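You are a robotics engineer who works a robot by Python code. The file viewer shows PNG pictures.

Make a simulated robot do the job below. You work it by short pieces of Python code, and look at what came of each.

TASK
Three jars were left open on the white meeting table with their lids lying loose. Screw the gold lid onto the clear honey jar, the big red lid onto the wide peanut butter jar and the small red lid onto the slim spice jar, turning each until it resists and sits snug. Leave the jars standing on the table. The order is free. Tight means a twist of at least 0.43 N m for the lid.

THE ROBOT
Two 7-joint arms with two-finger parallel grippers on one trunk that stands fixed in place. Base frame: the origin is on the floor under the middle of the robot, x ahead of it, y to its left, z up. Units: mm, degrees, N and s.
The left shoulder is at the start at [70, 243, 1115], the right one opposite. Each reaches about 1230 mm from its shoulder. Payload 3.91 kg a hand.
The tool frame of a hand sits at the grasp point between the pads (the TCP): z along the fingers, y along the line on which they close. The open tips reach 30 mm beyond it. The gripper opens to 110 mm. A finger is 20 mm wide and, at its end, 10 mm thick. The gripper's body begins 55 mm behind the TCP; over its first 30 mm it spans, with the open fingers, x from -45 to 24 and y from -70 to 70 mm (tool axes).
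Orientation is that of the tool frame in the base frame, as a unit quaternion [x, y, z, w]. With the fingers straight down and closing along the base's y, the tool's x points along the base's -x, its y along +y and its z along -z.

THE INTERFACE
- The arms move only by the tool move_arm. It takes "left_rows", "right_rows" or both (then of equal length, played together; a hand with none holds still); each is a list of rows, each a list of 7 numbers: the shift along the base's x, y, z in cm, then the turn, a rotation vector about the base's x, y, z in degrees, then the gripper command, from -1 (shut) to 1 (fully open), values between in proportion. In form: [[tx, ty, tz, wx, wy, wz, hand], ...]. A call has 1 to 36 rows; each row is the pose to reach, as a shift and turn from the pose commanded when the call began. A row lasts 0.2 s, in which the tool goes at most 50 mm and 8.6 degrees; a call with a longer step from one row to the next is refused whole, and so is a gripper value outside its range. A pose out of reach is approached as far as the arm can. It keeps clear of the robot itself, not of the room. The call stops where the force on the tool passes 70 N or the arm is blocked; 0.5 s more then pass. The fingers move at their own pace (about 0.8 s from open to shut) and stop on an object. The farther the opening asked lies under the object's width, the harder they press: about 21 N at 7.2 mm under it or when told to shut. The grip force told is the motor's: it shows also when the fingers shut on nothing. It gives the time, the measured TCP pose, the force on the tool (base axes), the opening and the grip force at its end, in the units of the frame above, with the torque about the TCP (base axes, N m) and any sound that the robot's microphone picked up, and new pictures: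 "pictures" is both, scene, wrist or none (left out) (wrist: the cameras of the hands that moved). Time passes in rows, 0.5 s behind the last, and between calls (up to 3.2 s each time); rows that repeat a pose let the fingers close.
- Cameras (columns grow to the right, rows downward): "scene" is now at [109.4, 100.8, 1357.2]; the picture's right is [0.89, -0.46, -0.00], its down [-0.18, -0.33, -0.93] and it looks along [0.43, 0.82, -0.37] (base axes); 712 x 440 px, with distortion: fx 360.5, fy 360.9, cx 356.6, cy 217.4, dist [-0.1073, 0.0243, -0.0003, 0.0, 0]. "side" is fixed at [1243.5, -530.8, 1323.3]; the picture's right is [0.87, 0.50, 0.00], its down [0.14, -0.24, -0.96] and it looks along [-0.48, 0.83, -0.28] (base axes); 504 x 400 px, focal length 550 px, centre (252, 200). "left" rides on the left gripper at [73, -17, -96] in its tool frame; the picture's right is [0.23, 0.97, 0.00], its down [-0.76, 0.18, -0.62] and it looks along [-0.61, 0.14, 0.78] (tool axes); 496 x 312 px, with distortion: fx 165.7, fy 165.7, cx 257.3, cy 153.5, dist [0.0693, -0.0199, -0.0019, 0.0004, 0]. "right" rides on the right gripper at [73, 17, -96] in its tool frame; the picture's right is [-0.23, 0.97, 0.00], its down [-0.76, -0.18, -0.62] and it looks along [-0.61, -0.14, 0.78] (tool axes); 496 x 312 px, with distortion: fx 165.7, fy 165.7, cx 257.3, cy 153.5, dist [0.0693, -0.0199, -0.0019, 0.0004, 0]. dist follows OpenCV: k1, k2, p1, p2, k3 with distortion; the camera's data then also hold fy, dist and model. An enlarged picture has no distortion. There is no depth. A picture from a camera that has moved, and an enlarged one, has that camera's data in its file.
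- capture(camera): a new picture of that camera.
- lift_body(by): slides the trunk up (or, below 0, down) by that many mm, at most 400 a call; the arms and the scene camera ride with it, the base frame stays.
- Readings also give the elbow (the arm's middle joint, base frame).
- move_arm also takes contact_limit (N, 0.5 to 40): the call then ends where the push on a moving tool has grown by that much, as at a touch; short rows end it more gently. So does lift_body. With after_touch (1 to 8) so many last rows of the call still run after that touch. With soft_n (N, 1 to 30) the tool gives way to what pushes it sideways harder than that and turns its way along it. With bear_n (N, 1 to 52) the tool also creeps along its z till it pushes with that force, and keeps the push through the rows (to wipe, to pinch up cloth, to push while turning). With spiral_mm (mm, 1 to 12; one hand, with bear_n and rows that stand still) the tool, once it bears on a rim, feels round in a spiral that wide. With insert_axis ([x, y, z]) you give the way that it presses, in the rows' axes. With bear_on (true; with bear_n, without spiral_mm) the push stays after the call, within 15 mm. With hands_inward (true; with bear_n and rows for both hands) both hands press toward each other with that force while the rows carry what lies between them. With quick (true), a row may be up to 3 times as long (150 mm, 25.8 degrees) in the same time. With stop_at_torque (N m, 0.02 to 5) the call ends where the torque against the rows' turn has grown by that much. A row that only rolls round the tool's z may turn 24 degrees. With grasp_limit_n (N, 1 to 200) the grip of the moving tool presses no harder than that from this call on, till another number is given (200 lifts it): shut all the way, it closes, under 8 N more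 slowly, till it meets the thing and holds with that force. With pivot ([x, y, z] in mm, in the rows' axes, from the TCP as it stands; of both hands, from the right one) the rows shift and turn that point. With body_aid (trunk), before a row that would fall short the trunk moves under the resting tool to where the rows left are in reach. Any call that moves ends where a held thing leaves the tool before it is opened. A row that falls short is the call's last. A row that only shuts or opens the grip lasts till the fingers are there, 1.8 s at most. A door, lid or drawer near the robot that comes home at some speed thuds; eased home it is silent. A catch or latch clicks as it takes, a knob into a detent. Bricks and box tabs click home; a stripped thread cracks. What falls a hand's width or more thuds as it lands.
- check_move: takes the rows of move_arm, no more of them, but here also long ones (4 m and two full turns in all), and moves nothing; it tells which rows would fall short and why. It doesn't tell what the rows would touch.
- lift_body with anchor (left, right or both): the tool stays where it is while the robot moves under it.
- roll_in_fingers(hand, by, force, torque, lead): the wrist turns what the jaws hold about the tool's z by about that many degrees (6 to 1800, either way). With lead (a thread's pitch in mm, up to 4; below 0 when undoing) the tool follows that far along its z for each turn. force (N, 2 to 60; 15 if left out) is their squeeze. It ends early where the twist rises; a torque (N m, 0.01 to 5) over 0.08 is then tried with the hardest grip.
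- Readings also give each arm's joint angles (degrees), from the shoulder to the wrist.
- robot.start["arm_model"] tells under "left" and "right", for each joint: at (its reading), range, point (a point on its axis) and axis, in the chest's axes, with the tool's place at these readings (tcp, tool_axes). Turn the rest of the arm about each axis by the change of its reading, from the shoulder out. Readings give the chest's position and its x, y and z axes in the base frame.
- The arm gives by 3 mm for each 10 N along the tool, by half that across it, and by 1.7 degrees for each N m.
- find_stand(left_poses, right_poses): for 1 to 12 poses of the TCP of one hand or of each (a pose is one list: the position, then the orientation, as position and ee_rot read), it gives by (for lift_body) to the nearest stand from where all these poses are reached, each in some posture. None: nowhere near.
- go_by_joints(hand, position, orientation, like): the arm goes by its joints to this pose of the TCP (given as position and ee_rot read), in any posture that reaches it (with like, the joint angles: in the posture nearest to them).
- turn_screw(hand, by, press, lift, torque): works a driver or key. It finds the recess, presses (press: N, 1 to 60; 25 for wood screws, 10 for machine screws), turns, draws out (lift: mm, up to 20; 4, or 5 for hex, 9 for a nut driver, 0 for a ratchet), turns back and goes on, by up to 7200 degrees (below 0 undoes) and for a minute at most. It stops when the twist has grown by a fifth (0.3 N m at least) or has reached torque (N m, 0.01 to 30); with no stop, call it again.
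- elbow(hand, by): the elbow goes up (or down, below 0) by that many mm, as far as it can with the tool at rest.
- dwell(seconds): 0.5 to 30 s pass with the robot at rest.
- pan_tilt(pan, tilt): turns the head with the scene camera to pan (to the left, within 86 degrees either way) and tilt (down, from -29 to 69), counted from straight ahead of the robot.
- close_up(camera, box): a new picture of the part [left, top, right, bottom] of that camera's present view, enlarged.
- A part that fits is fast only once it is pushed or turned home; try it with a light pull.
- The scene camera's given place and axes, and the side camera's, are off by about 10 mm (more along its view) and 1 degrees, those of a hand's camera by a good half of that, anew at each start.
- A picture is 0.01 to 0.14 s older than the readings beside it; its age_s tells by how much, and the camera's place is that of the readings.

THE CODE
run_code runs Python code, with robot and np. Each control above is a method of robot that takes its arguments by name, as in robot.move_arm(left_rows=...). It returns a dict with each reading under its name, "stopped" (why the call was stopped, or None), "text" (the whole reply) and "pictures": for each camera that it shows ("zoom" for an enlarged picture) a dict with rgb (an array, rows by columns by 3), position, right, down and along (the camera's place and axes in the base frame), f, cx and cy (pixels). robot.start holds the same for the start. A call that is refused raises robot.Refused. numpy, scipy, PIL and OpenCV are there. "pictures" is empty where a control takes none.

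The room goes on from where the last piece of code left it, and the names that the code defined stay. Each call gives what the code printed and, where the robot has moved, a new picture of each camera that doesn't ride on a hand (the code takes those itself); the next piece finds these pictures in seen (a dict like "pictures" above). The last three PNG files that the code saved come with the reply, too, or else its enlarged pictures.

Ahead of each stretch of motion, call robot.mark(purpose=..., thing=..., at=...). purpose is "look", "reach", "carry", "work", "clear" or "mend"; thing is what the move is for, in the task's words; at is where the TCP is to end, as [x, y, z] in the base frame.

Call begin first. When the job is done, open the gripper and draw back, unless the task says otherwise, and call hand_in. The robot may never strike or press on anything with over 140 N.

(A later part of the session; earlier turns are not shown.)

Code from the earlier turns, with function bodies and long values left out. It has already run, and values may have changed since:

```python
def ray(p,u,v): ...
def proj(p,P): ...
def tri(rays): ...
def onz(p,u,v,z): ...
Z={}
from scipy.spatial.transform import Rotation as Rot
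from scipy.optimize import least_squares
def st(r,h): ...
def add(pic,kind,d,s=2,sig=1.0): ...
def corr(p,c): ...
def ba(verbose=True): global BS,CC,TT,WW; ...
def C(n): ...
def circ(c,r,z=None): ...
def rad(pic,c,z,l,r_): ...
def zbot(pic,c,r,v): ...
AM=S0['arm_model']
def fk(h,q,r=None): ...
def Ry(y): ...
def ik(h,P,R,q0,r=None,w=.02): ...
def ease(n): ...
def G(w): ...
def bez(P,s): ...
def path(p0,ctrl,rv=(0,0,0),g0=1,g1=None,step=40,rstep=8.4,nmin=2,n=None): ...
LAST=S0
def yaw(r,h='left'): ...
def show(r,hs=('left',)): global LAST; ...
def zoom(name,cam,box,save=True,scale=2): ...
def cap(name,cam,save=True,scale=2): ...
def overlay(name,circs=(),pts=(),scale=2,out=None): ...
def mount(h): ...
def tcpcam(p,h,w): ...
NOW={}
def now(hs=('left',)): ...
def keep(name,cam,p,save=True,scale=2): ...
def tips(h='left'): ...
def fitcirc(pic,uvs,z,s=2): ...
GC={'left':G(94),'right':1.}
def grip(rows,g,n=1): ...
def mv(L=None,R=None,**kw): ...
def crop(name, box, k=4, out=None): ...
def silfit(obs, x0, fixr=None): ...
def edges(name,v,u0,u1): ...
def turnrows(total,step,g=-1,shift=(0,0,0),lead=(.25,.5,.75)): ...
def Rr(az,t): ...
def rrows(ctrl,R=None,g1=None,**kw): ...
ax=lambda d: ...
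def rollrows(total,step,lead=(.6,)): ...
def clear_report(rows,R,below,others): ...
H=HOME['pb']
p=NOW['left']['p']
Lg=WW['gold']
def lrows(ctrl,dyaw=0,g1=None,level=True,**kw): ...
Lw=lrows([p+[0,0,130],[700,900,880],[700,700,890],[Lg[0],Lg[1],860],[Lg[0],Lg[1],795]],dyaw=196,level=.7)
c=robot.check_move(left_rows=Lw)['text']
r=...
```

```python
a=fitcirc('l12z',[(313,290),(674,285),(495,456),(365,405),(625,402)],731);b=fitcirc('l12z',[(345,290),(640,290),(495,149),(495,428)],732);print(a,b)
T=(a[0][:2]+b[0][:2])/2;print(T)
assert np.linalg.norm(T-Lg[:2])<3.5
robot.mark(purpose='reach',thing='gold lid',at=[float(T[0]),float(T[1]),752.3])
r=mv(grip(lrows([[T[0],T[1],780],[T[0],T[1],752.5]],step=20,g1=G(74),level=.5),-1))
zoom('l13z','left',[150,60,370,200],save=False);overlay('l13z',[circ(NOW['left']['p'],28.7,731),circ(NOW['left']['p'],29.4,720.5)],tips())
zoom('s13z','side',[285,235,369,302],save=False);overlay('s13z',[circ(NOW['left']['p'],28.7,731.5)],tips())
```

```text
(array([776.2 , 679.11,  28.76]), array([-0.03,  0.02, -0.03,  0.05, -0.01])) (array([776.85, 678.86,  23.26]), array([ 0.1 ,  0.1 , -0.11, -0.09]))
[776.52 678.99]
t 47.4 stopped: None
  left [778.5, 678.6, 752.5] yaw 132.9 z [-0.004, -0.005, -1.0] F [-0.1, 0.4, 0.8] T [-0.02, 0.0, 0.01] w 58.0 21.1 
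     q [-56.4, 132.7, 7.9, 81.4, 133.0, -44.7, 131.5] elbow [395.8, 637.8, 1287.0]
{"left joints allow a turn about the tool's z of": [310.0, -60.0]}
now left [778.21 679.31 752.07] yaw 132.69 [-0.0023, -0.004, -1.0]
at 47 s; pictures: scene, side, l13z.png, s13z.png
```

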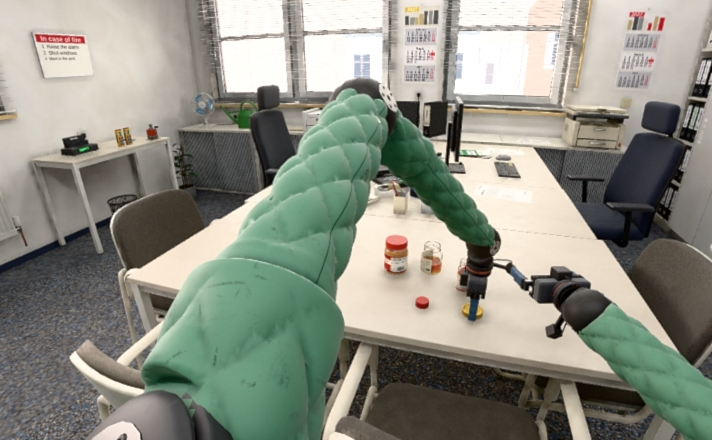

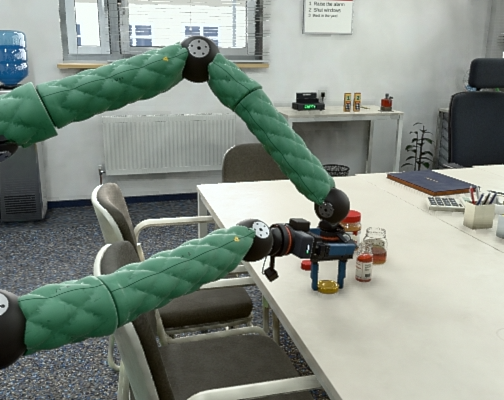

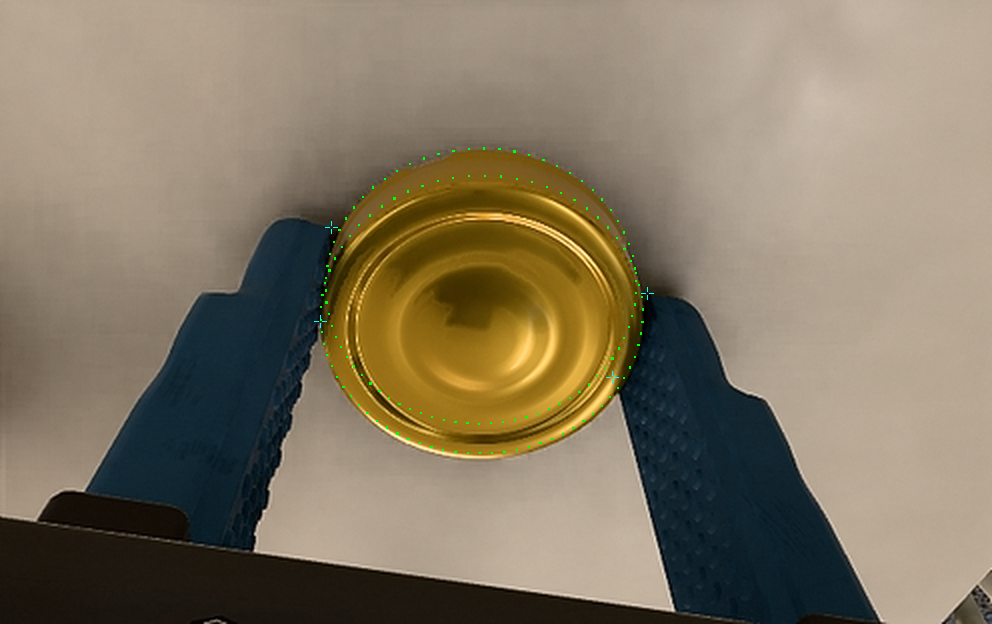

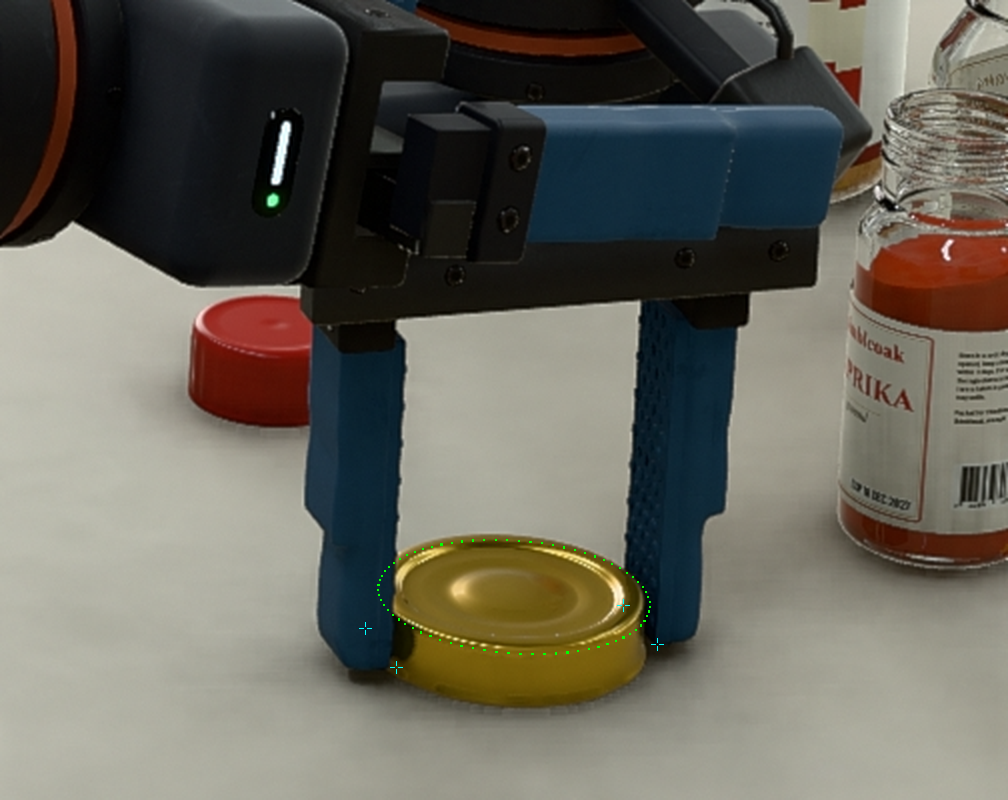

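```python
p=NOW['left']['p'];J=np.array([821.5,921,815.2])
Lw=lrows([p+[-3,3,150],[775,740,900],[J[0],J[1],900],[J[0],J[1],861]],dyaw=57,step=34,level=.5)
for x in Lw:
    q=p+np.array(x[:3])*10;print(q,round(q[2]-32),[round(float(np.linalg.norm(q[:2]-WW[n][:2]))) for n in('pb','honey','spice')])
c=robot.check_move(left_rows=Lw)['text'];print(c)
if c.startswith('every'):
    robot.mark(purpose='carry',thing='gold lid',at=[821.5,921,840])
    r=mv(Lw)
    s=NOW['left'];lc=s['p']+s['R']@[-.7,0,19.5]
    zoom('s14z','side',[333,190,417,257]);zoom('c14z','scene',[372,205,490,278]);
    zoom('l14z','left',[150,40,370,180],save=False);overlay('l14z',[circ(J,26.5),circ(J,34.8,780),circ(J,34.8,728)],tips()+[lc])
```

```text
[778.05 679.54 759.95] 728 [310, 247, 120]
[777.75 680.41 775.68] 744 [309, 246, 120]
[777.38 683.23 799.14] 767 [306, 243, 117]
[777.38 691.44 829.51] 798 [298, 235, 110]
[778.68 707.69 856.29] 824 [282, 219, 96]
[781.92 732.47 875.19] 843 [259, 194, 76]
[786.73 761.72 885.69] 854 [232, 165, 55]
[792.48 792.31 890.44] 858 [205, 134, 45]
[798.8  823.16 891.43] 859 [180, 102, 54]
[805.52 853.88 889.51] 858 [157, 71, 76]
[812.51 884.18 884.46] 852 [138, 40, 102]
[817.76 906.03 877.25] 845 [127, 17, 123]
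[820.84 918.42 868.26] 836 [123, 4, 135]
[821.5 921.  861. ] 829 [122, 2, 137]
left hand would fall short: row 13, 14 (row 13: joint 1, 5 at its end (1 is at the shoulder); short by 15.0 mm and 2.0 degrees; another posture of the arm reaches the last pose; with body_aid the robot looks for a place from which the rows are in reach)
at 47 s; pictures: scene, side
```

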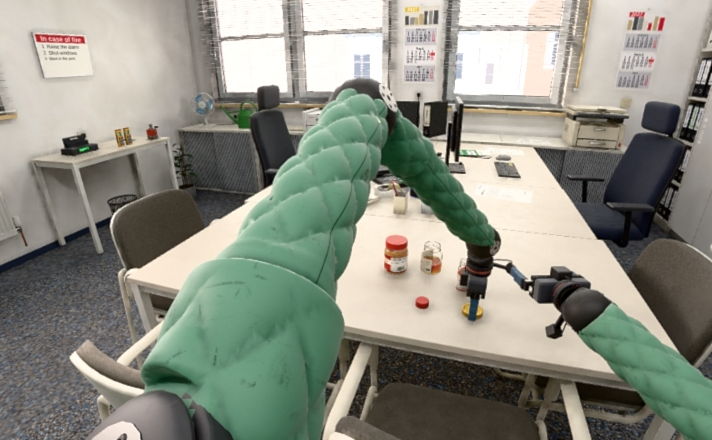

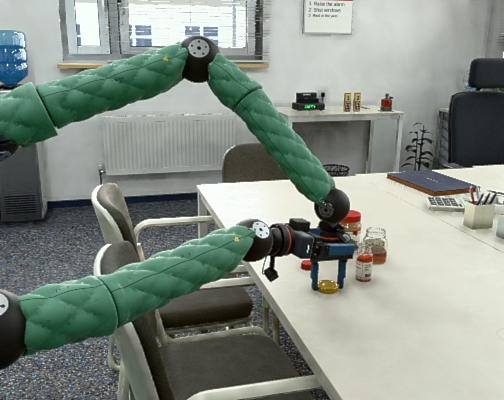

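```python
def ikl(h,P,R,q0,r=None,w=.01,m=3):
    rg=np.array(AM[h]['range'],float)
    def f(q):
        p,Rq,_=fk(h,q,r);return np.r_[p-P,200*Rot.from_matrix(Rq@R.T).as_rotvec(),w*(q-np.array(q0))[:6]]
    s=least_squares(f,np.clip(q0,rg[:,0]+m+.1,rg[:,1]-m-.1),bounds=(rg[:,0]+m,rg[:,1]-m));return s.x,np.linalg.norm(s.fun[:6])
off=np.array([719.01,979.76,845.23])-fk('left',[-61.4,114.8,25.7,50.9,125.1,-69.0,-90.6])[0];print(off,NOW['left']['p']-fk('left',LAST['left_joint angles'])[0])
for dz in (0,40,60,80,100):
    for z in (880,832):
        print(dz,z,ikl('left',np.array([821.5,921,z+dz])-off,Ry(190),[-58,125,15,45,135,-70,160]))
Lw=lrows([p+[-3,3,150],[780,760,944],[J[0],J[1],944]],dyaw=57,step=36,level=.5)
ex=[Lw[-1][:2]+[Lw[-1][2]-d]+Lw[-1][3:] for d in (1,2,3,4,5,6,7)]
print(len(Lw),robot.check_move(left_rows=Lw+ex)['text'])
```

```text
[  8.63   6.03 -15.59] [  6.56   5.32 -13.7 ]
0 880 (array([-63.  , 133.96,   0.05,  44.13, 159.09, -65.29, 155.83]), np.float64(7.9302692332346245))
0 832 (array([-63.  , 132.89,   0.03,  49.14, 157.68, -57.93, 157.15]), np.float64(21.374397516763505))
40 880 (array([-63.  , 131.82,   8.54,  40.3 , 150.64, -72.15, 157.99]), np.float64(0.013619334572639308))
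40 832 (array([-63.  , 133.79,   0.04,  44.98, 158.88, -64.08, 156.03]), np.float64(9.94492170120045))
60 880 (array([-62.76, 128.73,  18.74,  40.13, 139.91, -75.53, 161.16]), np.float64(0.0008963646117461275))
60 832 (array([-63.  , 134.21,   0.06,  42.86, 159.38, -67.08, 155.52]), np.float64(5.076534549076311))
80 880 (array([-61.41, 128.96,  18.46,  39.8 , 139.63, -76.91, 161.14]), np.float64(0.0009122263054461374))
80 832 (array([-63.  , 134.54,   0.28,  40.72, 159.61, -70.05, 155.11]), np.float64(0.7677753247916389))
100 880 (array([-60.18, 129.25,  18.23,  39.31, 139.42, -78.33, 161.05]), np.float64(0.0009514812706166472))
100 832 (array([-63.  , 129.33,  16.59,  40.21, 142.19, -74.52, 160.53]), np.float64(0.002241042935200384))
14 left hand would fall short: row 18, 19, 20, 21 (row 18: joint 1, 5 at its end (1 is at the shoulder); short by 11.0 mm and 0.0 degrees; another posture of the arm reaches the last pose; with body_aid the robot looks for a place from which the rows are in reach)
at 47 s; pictures: scene, side
```

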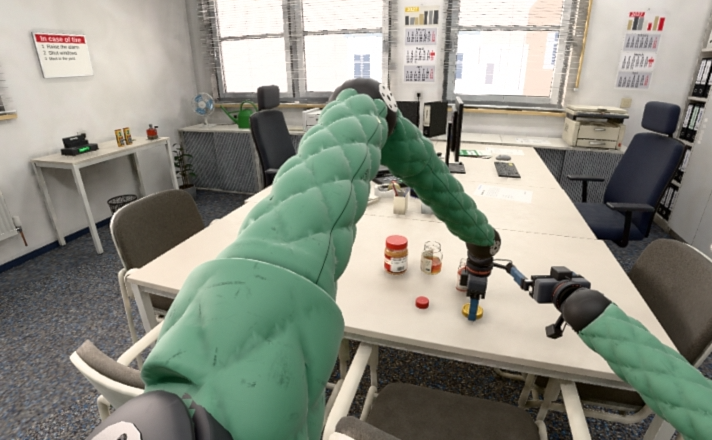

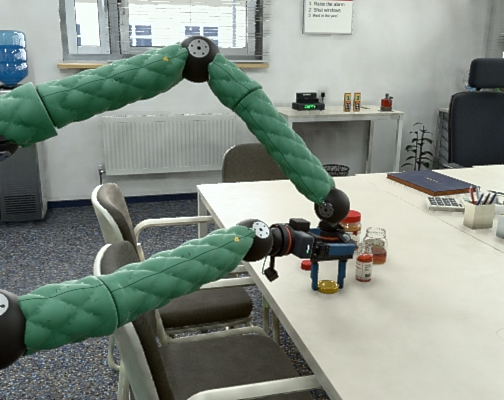

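```python
print([onz(C('right0'),305,0,z) for z in (750,800,850)])
Lw=lrows([p+[-3,3,150],[780,760,975],[J[0],J[1],975]],dyaw=57,step=38,level=.5)
c=robot.check_move(left_rows=Lw)['text'];print(c)
if c.startswith('every'):
    robot.mark(purpose='carry',thing='gold lid',at=[821.5,921,840])
    r=mv(Lw)
    if not r['stopped']:
        r=robot.lift_body(by=float(-(NOW['left']['p'][2]-865)),anchor='right');show(r,('left','right'));now(('left','right'));print(r['chest position'])
    s=NOW['left'];lc=s['p']+s['R']@[-.7,0,19.5]
    def around(cam,P,w):
        p_=robot.capture(camera=cam)['pictures'][cam];u,v=proj(corr(p_,CC[cam]),P)[0];h=w*p_['rgb'].shape[0]/p_['rgb'].shape[1];return [u-w/2,v-h/2,u+w/2,v+h/2]
    zoom('s14z','side',around('side',J,84));zoom('c14z','scene',around('scene',J,118));
    zoom('l14z','left',[150,40,370,180],save=False);overlay('l14z',[circ(J,26.5),circ(J,34.8,780),circ(J,34.8,728)],tips()+[lc])
```

```text
[array([561.92, 161.67, 750.  ]), array([562.15, 150.95, 800.  ]), array([562.37, 140.23, 850.  ])]
every row is in reach
t 50.5 stopped: None
  left [822.3, 921.6, 975.4] yaw -170.1 z [-0.002, -0.002, -1.0] F [0.3, -0.5, -0.6] T [0.03, 0.02, -0.01] w 58.0 21.5 
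     q [-58.8, 130.9, 11.3, 40.6, 145.5, -75.7, 159.5] elbow [394.7, 645.3, 1268.9]
{"left joints allow a turn about the tool's z of": [330.0, -20.0]}
now left [822.99 921.27 974.85] yaw -170.10 [-0.0015, -0.0049, -1.0]
t 52.8 stopped: None
  left [823.7, 920.8, 865.4] yaw -170.2 z [0.0, -0.002, -1.0] F [-0.5, 0.0, 0.0] T [-0.03, 0.0, -0.03] w 58.0 20.9 
     q [-59.1, 131.1, 11.1, 40.2, 146.0, -75.6, 159.2] elbow [398.6, 644.1, 1158.9]
  right [824.8, 526.3, 911.3] yaw 63.3 z [0.49, 0.853, -0.18] F [-0.6, -0.2, 0.2] T [-0.01, 0.01, 0.02] w 110.1 0.1 
     q [78.1, -9.0, -80.2, 71.4, 27.1, -24.8, 47.4] elbow [588.8, -124.6, 903.2]
now left [821.38 920.75 865.44] yaw -170.28 [-0.0007, -0.0032, -1.0]
now right [827.   526.21 911.5 ] yaw 63.47 [0.4899, 0.8537, -0.1769]
[11.1, 7.3, 1005.4]
at 53 s; pictures: scene, side, s14z.png, c14z.png, l14z.png
```

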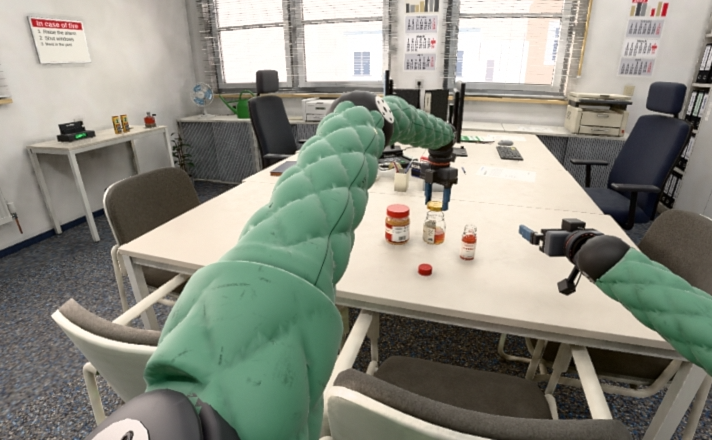

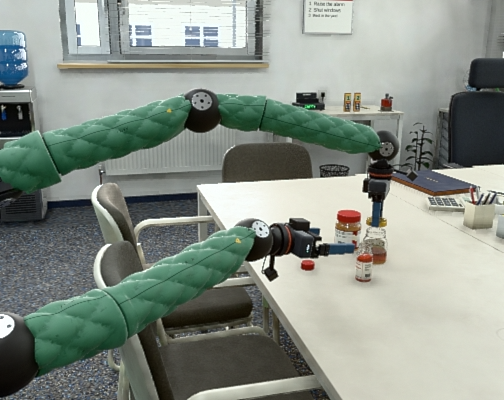

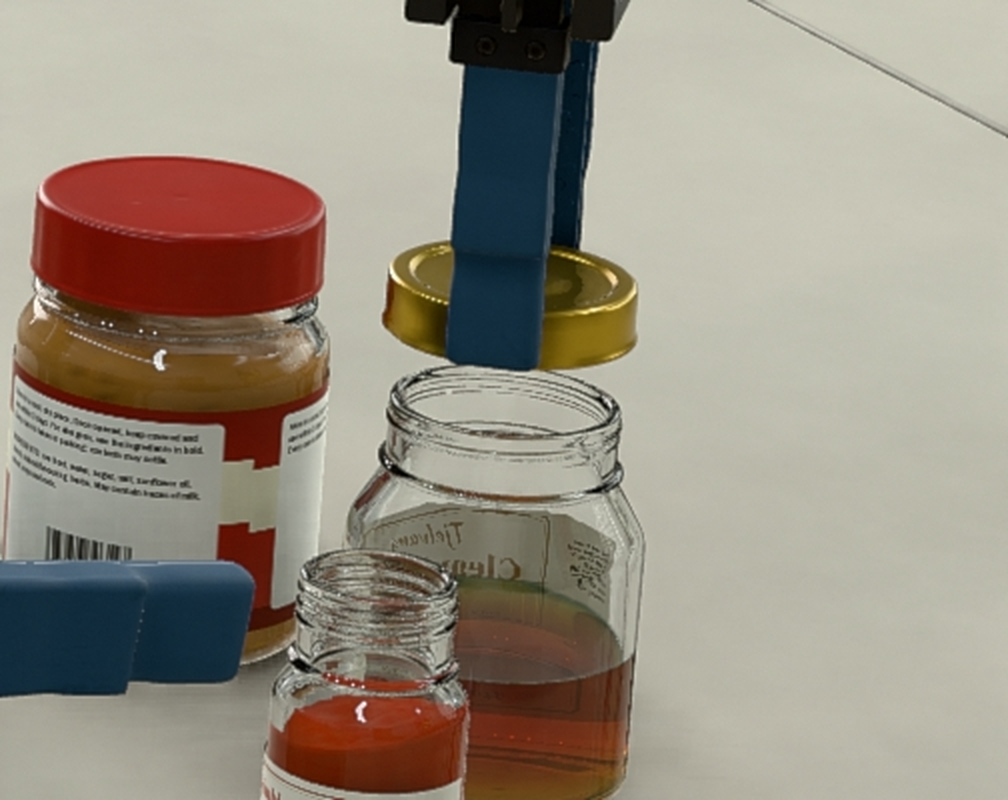

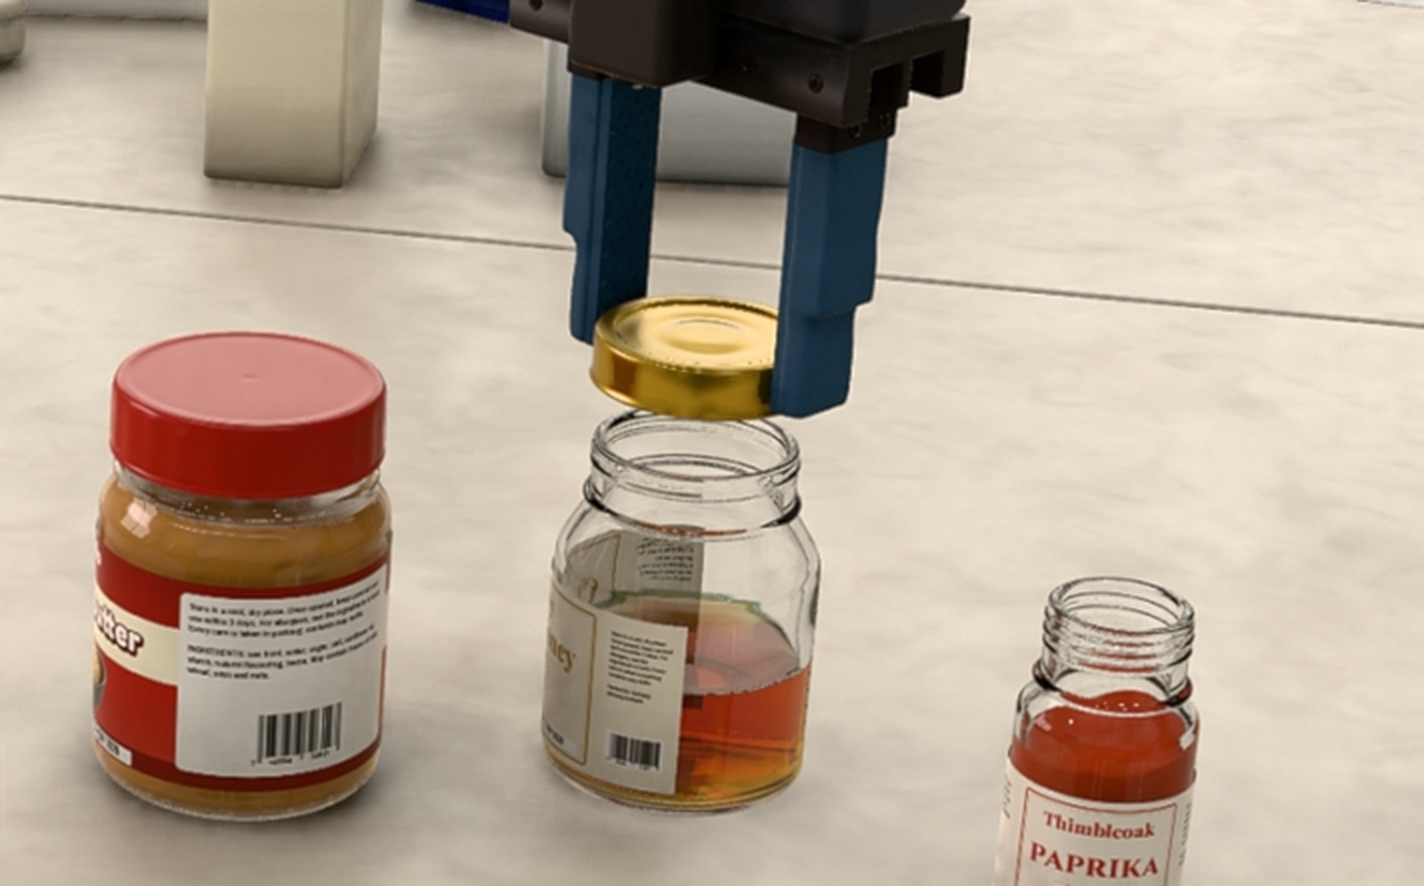

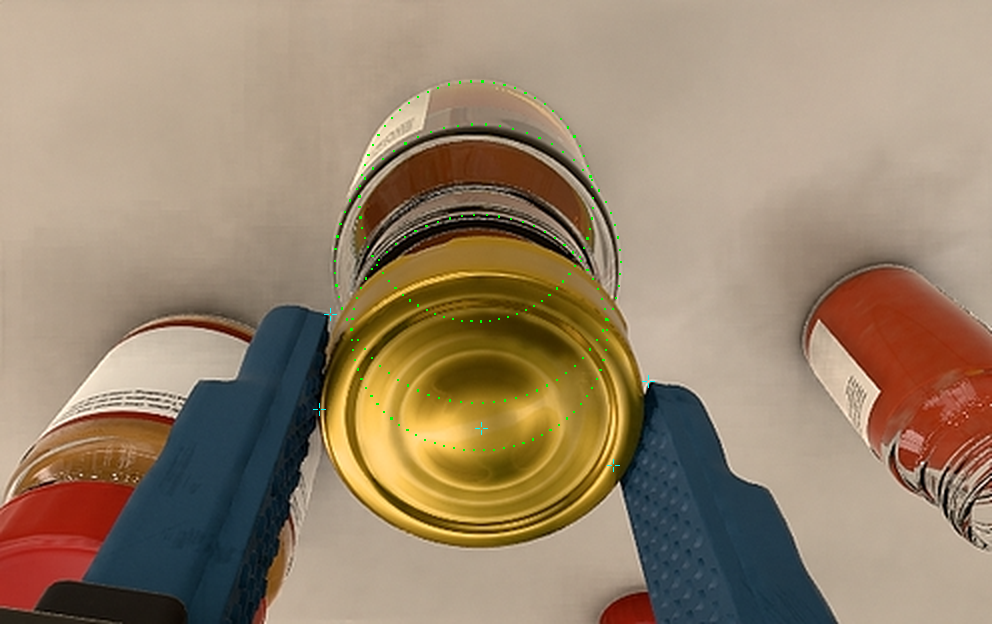

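```python
def edges(name,v,u0,u1,ch=2):
    a=Z[name]['rgb'].astype(float)[int(v/2)-1:int(v/2)+2,int(u0/2):int(u1/2)].mean(0)[:,ch]
    g=np.abs(np.diff(a));i=g.argmax();lo,hi=max(0,i-2),min(len(g),i+3)
    return 2*(int(u0/2)+1+(g[lo:hi]**2@np.arange(lo,hi))/(g[lo:hi]**2).sum())
o=[('s14z',edges('s14z',295,370,398),295,-1,0),('s14z',edges('s14z',312,626,655),312,1,0),('c14z',edges('c14z',355,580,604),355,-1,0)]
print(o,silfit(o,J))
o=[('s14z',386.5,415,-1,0),('s14z',622,425,1,0),('s14z',378,454,-1,1),('s14z',624.5,472,1,1),('c14z',590,455,-1,0),('c14z',801.5,468,1,0),('c14z',583,489,-1,1),('c14z',802,505,1,1)]
print(silfit(o,J))
crop('s14z',[340,220,680,540],6);crop('c14z',[540,270,880,590],6)
```

```text
[('s14z', np.float64(386.4729984369304), 295, -1, 0), ('s14z', np.float64(635.8187581577475), 312, 1, 0), ('c14z', np.float64(593.6947997026937), 355, -1, 0)] (array([821.25, 921.41,  28.63]), array([-0.,  0., -0.]))
(array([821.42, 922.46,  27.25,  28.49]), array([ 0.08, -0.13, -0.02,  0.07, -0.04,  0.17, -0.02, -0.1 ]))
at 53 s; pictures: s14z_c.png, c14z_c.png
```

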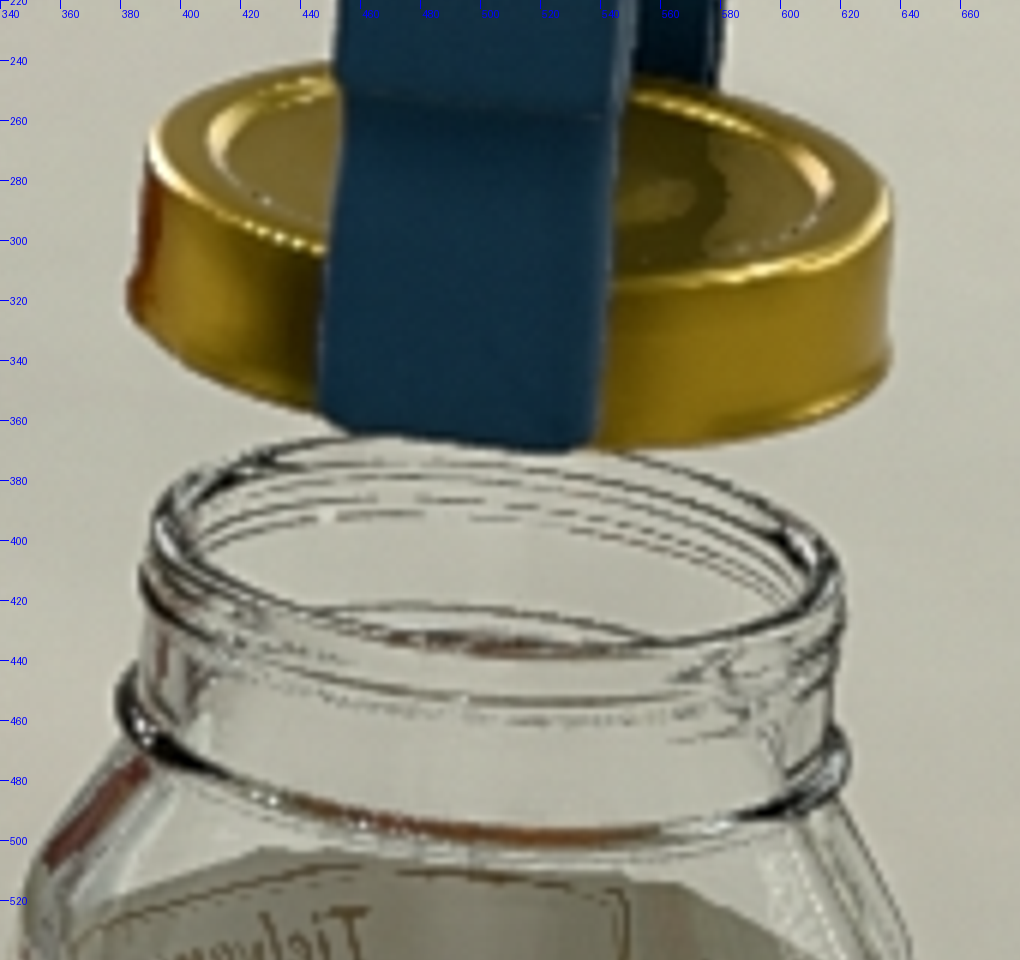

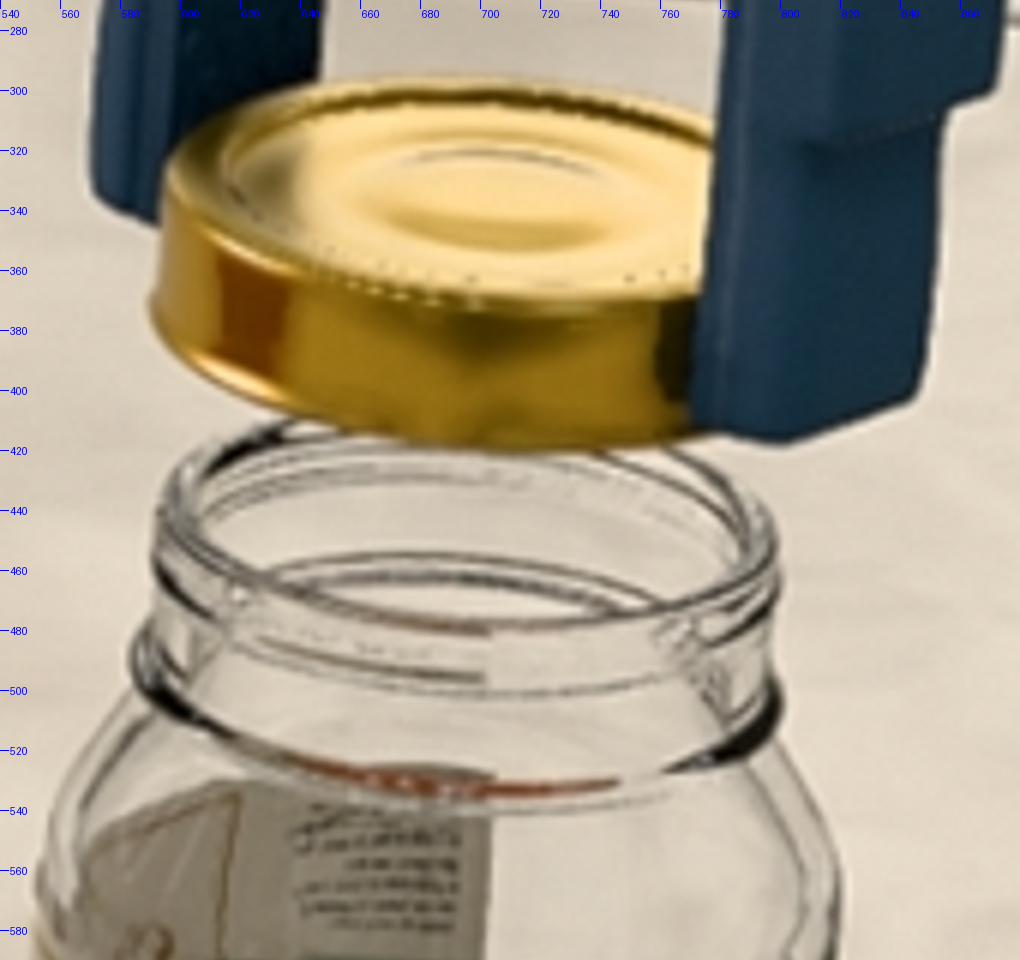

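```python
T=NOW['left']['p']+[.2,.8,0]
robot.mark(purpose='carry',thing='gold lid',at=[float(T[0]),float(T[1]),839])
def lower(T,z,n,lim=4):
    d=T-NOW['left']['p'];dz=NOW['left']['p'][2]-z
    return mv([[float(d[0]/10*min(1,(i+1)/1.3)),float(d[1]/10*min(1,(i+1)/1.3)),float(-dz/10*(i+1)/n),0,0,0,-1] for i in range(n)],contact_limit=lim)
r=lower(T,852,3)
if not r['stopped']: r=lower(T,833,7)
zoom('s15z','side',around('side',J-[0,0,20],84));zoom('c15z','scene',around('scene',J,118));
```

```text
t 53.8 stopped: None
  left [822.4, 921.1, 849.8] yaw -170.2 z [-0.002, -0.002, -1.0] F [-0.8, 0.7, 0.3] T [0.0, -0.02, 0.06] w 58.0 20.9 
     q [-60.3, 130.9, 11.6, 40.2, 146.0, -74.8, 159.2] elbow [398.1, 651.2, 1153.0]
{"left joints allow a turn about the tool's z of": [330.0, -20.0]}
now left [822.34 921.84 850.64] yaw -170.27 [-0.0021, -0.0032, -1.0]
t 54.9 stopped: stopped in row 3 (left hand): the force on the tool changed by as much as was asked; the commanded pose now lies on the row's line, as far along as the tool got
  left [821.9, 919.9, 848.3] yaw -170.2 z [-0.002, -0.002, -1.0] F [0.9, -0.1, 0.5] T [0.01, -0.02, -0.01] w 58.0 21.4 
     q [-60.2, 130.7, 11.6, 40.6, 145.9, -74.5, 159.3] elbow [399.5, 647.3, 1150.6]
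{"left joints allow a turn about the tool's z of": [330.0, -20.0], 'stopped in row 3 (left hand)': "the force on the tool changed by as much as was asked; the commanded pose now lies on the row's line, as far along as the tool got"}
now left [821.85 921.06 847.99] yaw -170.28 [-0.0011, -0.0041, -1.0]
at 55 s; pictures: scene, side, s15z.png, c15z.png
```

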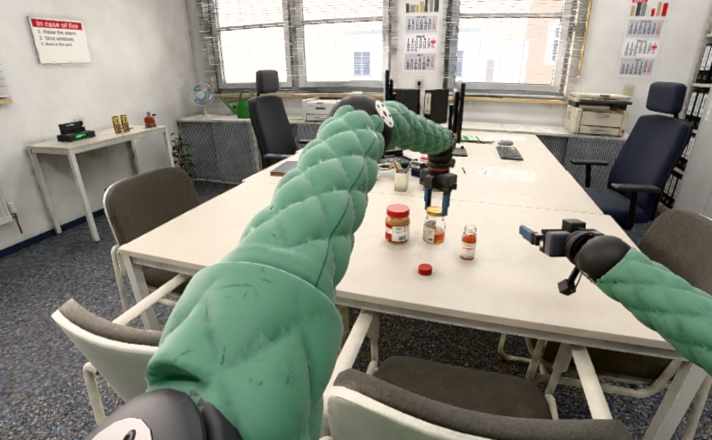

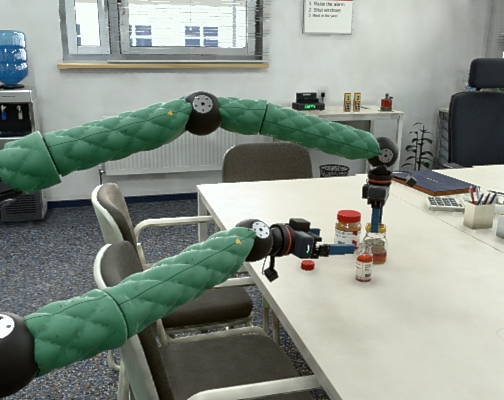

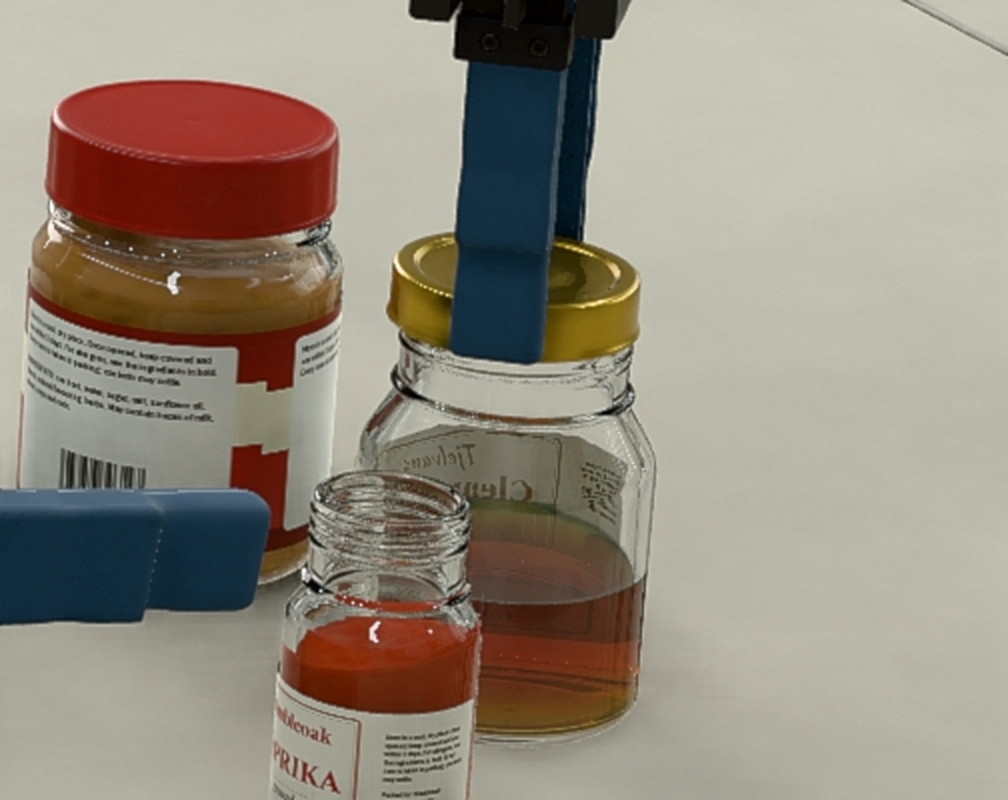

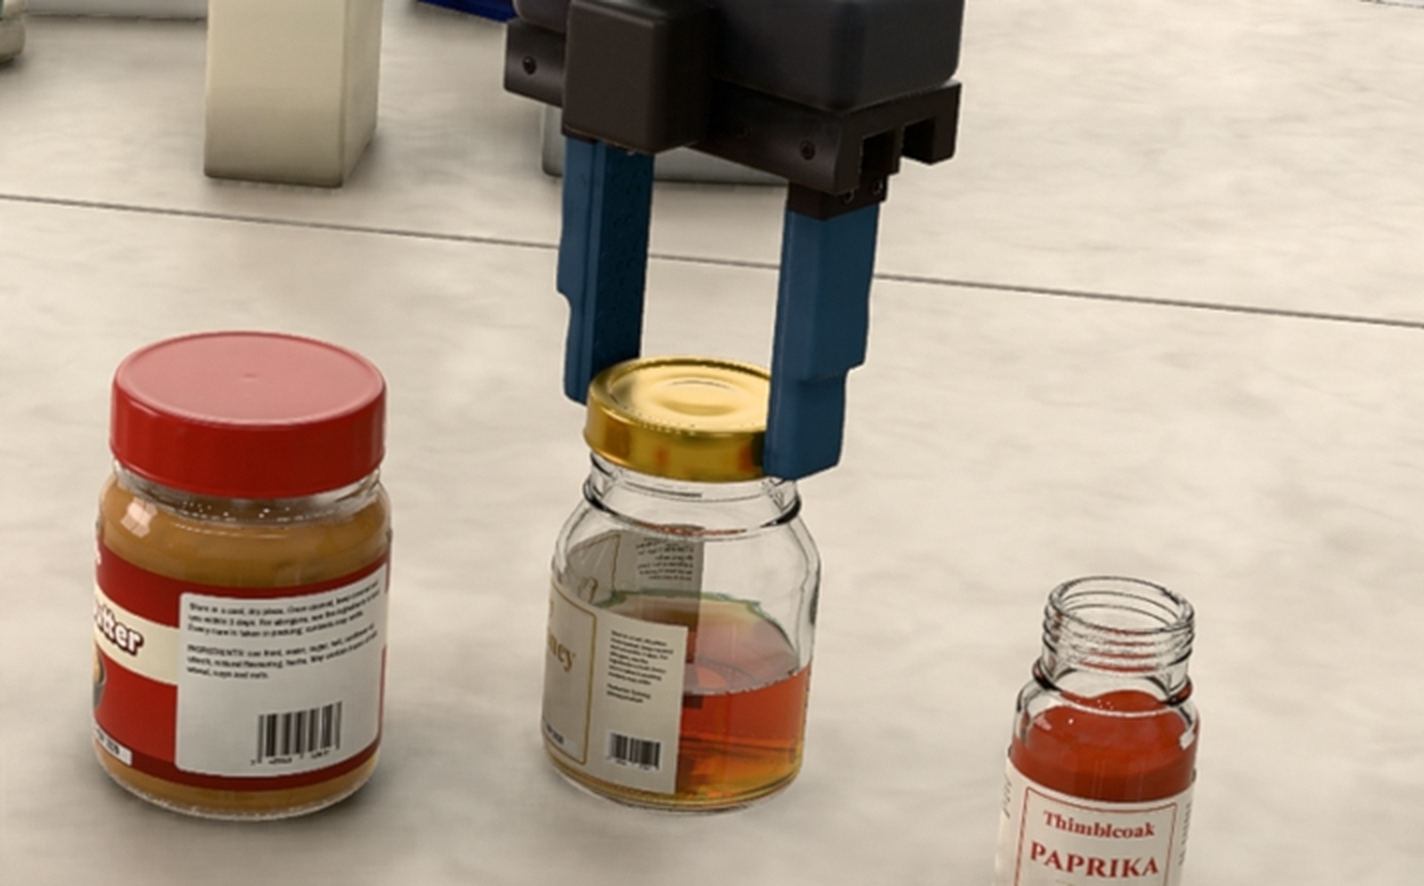

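```python
o=[('s15z',edges('s15z',285,375,402),285,-1,0),('s15z',edges('s15z',303,628,655),303,1,0),('c15z',edges('c15z',415,572,598),415,-1,0)]
print(o,silfit(o,J))
zoom('l15z','left',[170,60,340,167],save=False);s=NOW['left'];overlay('l15z',[circ(s['p'],34.8,780),circ(s['p'],28.4,801),circ(s['p']+s['R']@[0,0,31],29.3),circ(s['p']+s['R']@[0,0,21],28.6)])
crop('s15z',[340,180,680,500],6);crop('c15z',[540,300,880,620],6)
```

```text
[('s15z', np.float64(391.3743532033672), 285, -1, 0), ('s15z', np.float64(638.8994758363292), 303, 1, 0), ('c15z', np.float64(587.4303136336738), 415, -1, 0)] (array([820.55, 921.44,  28.67]), array([ 0., -0., -0.]))
at 55 s; pictures: l15z.png, s15z_c.png, c15z_c.png
```

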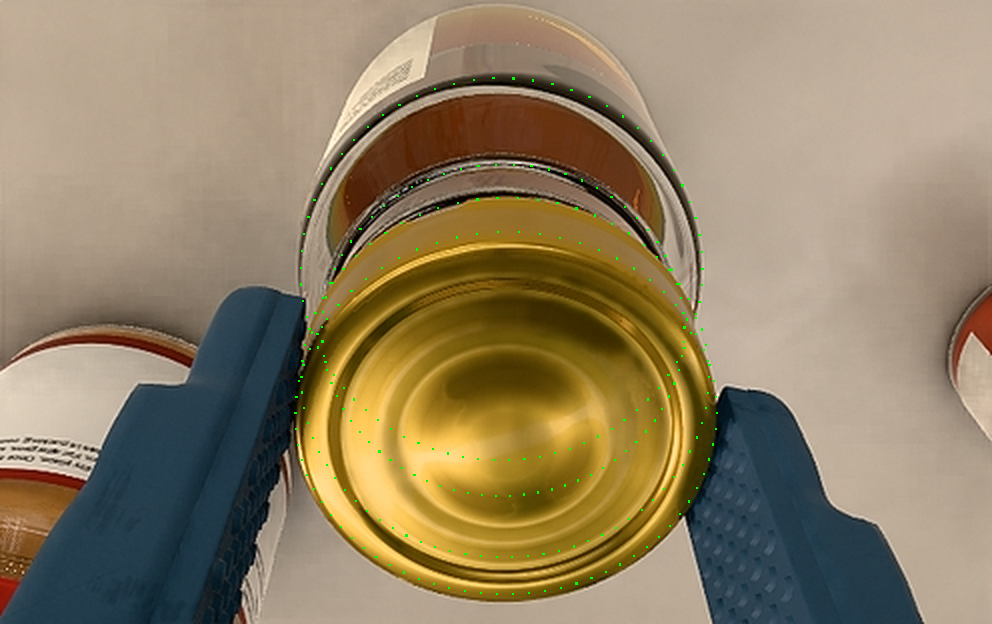

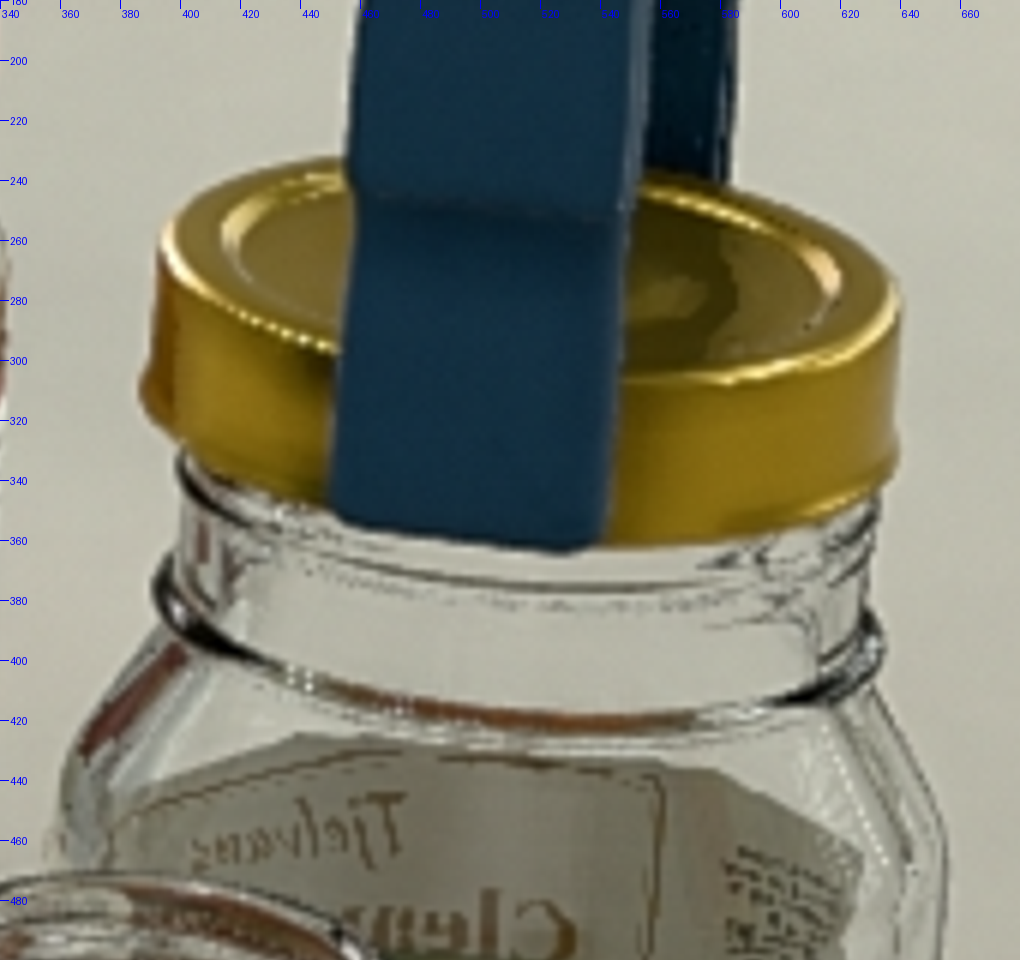

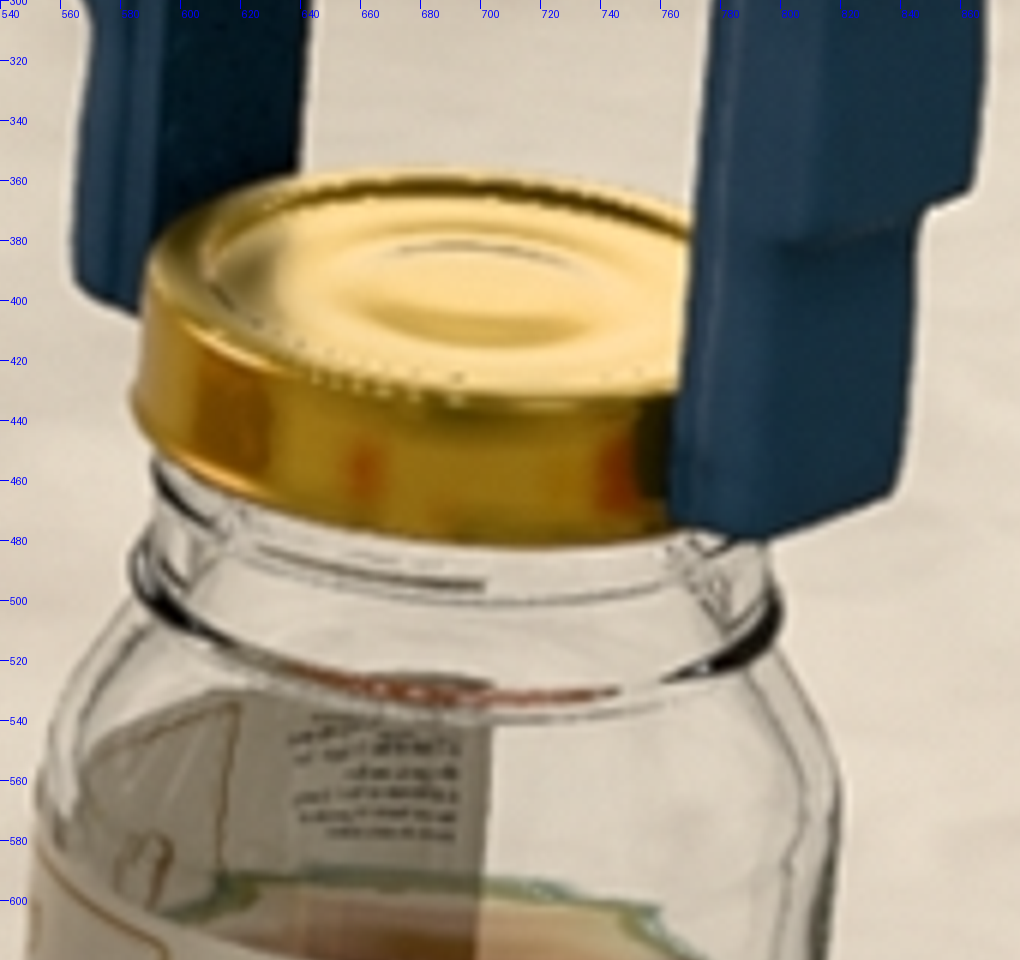

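```python
rows=[[.09,.11,.02,0,0,0,-1]]+[[.09,.11,-z/10,0,0,0,-1] for z in (1,3,5,7,9,11,13,15)]
r=mv(rows,contact_limit=4)
zoom('s16z','side',around('side',J-[0,0,20],84));zoom('c16z','scene',around('scene',J,118));
```

```text
t 56.9 stopped: stopped in row 7 (left hand): the force on the tool changed by as much as was asked; the commanded pose now lies on the row's line, as far along as the tool got
  left [821.0, 921.4, 842.1] yaw -170.2 z [-0.002, -0.002, -1.0] F [0.4, 1.5, 0.6] T [0.02, -0.02, -0.03] w 58.0 21.0 
     q [-60.9, 130.6, 12.0, 40.4, 145.9, -74.2, 159.2] elbow [400.5, 649.5, 1147.7]
{"left joints allow a turn about the tool's z of": [330.0, -20.0], 'stopped in row 7 (left hand)': "the force on the tool changed by as much as was asked; the commanded pose now lies on the row's line, as far along as the tool got"}
now left [821.24 922.42 841.16] yaw -170.31 [-0.003, -0.0017, -1.0]
at 57 s; pictures: scene, side, s16z.png, c16z.png
```

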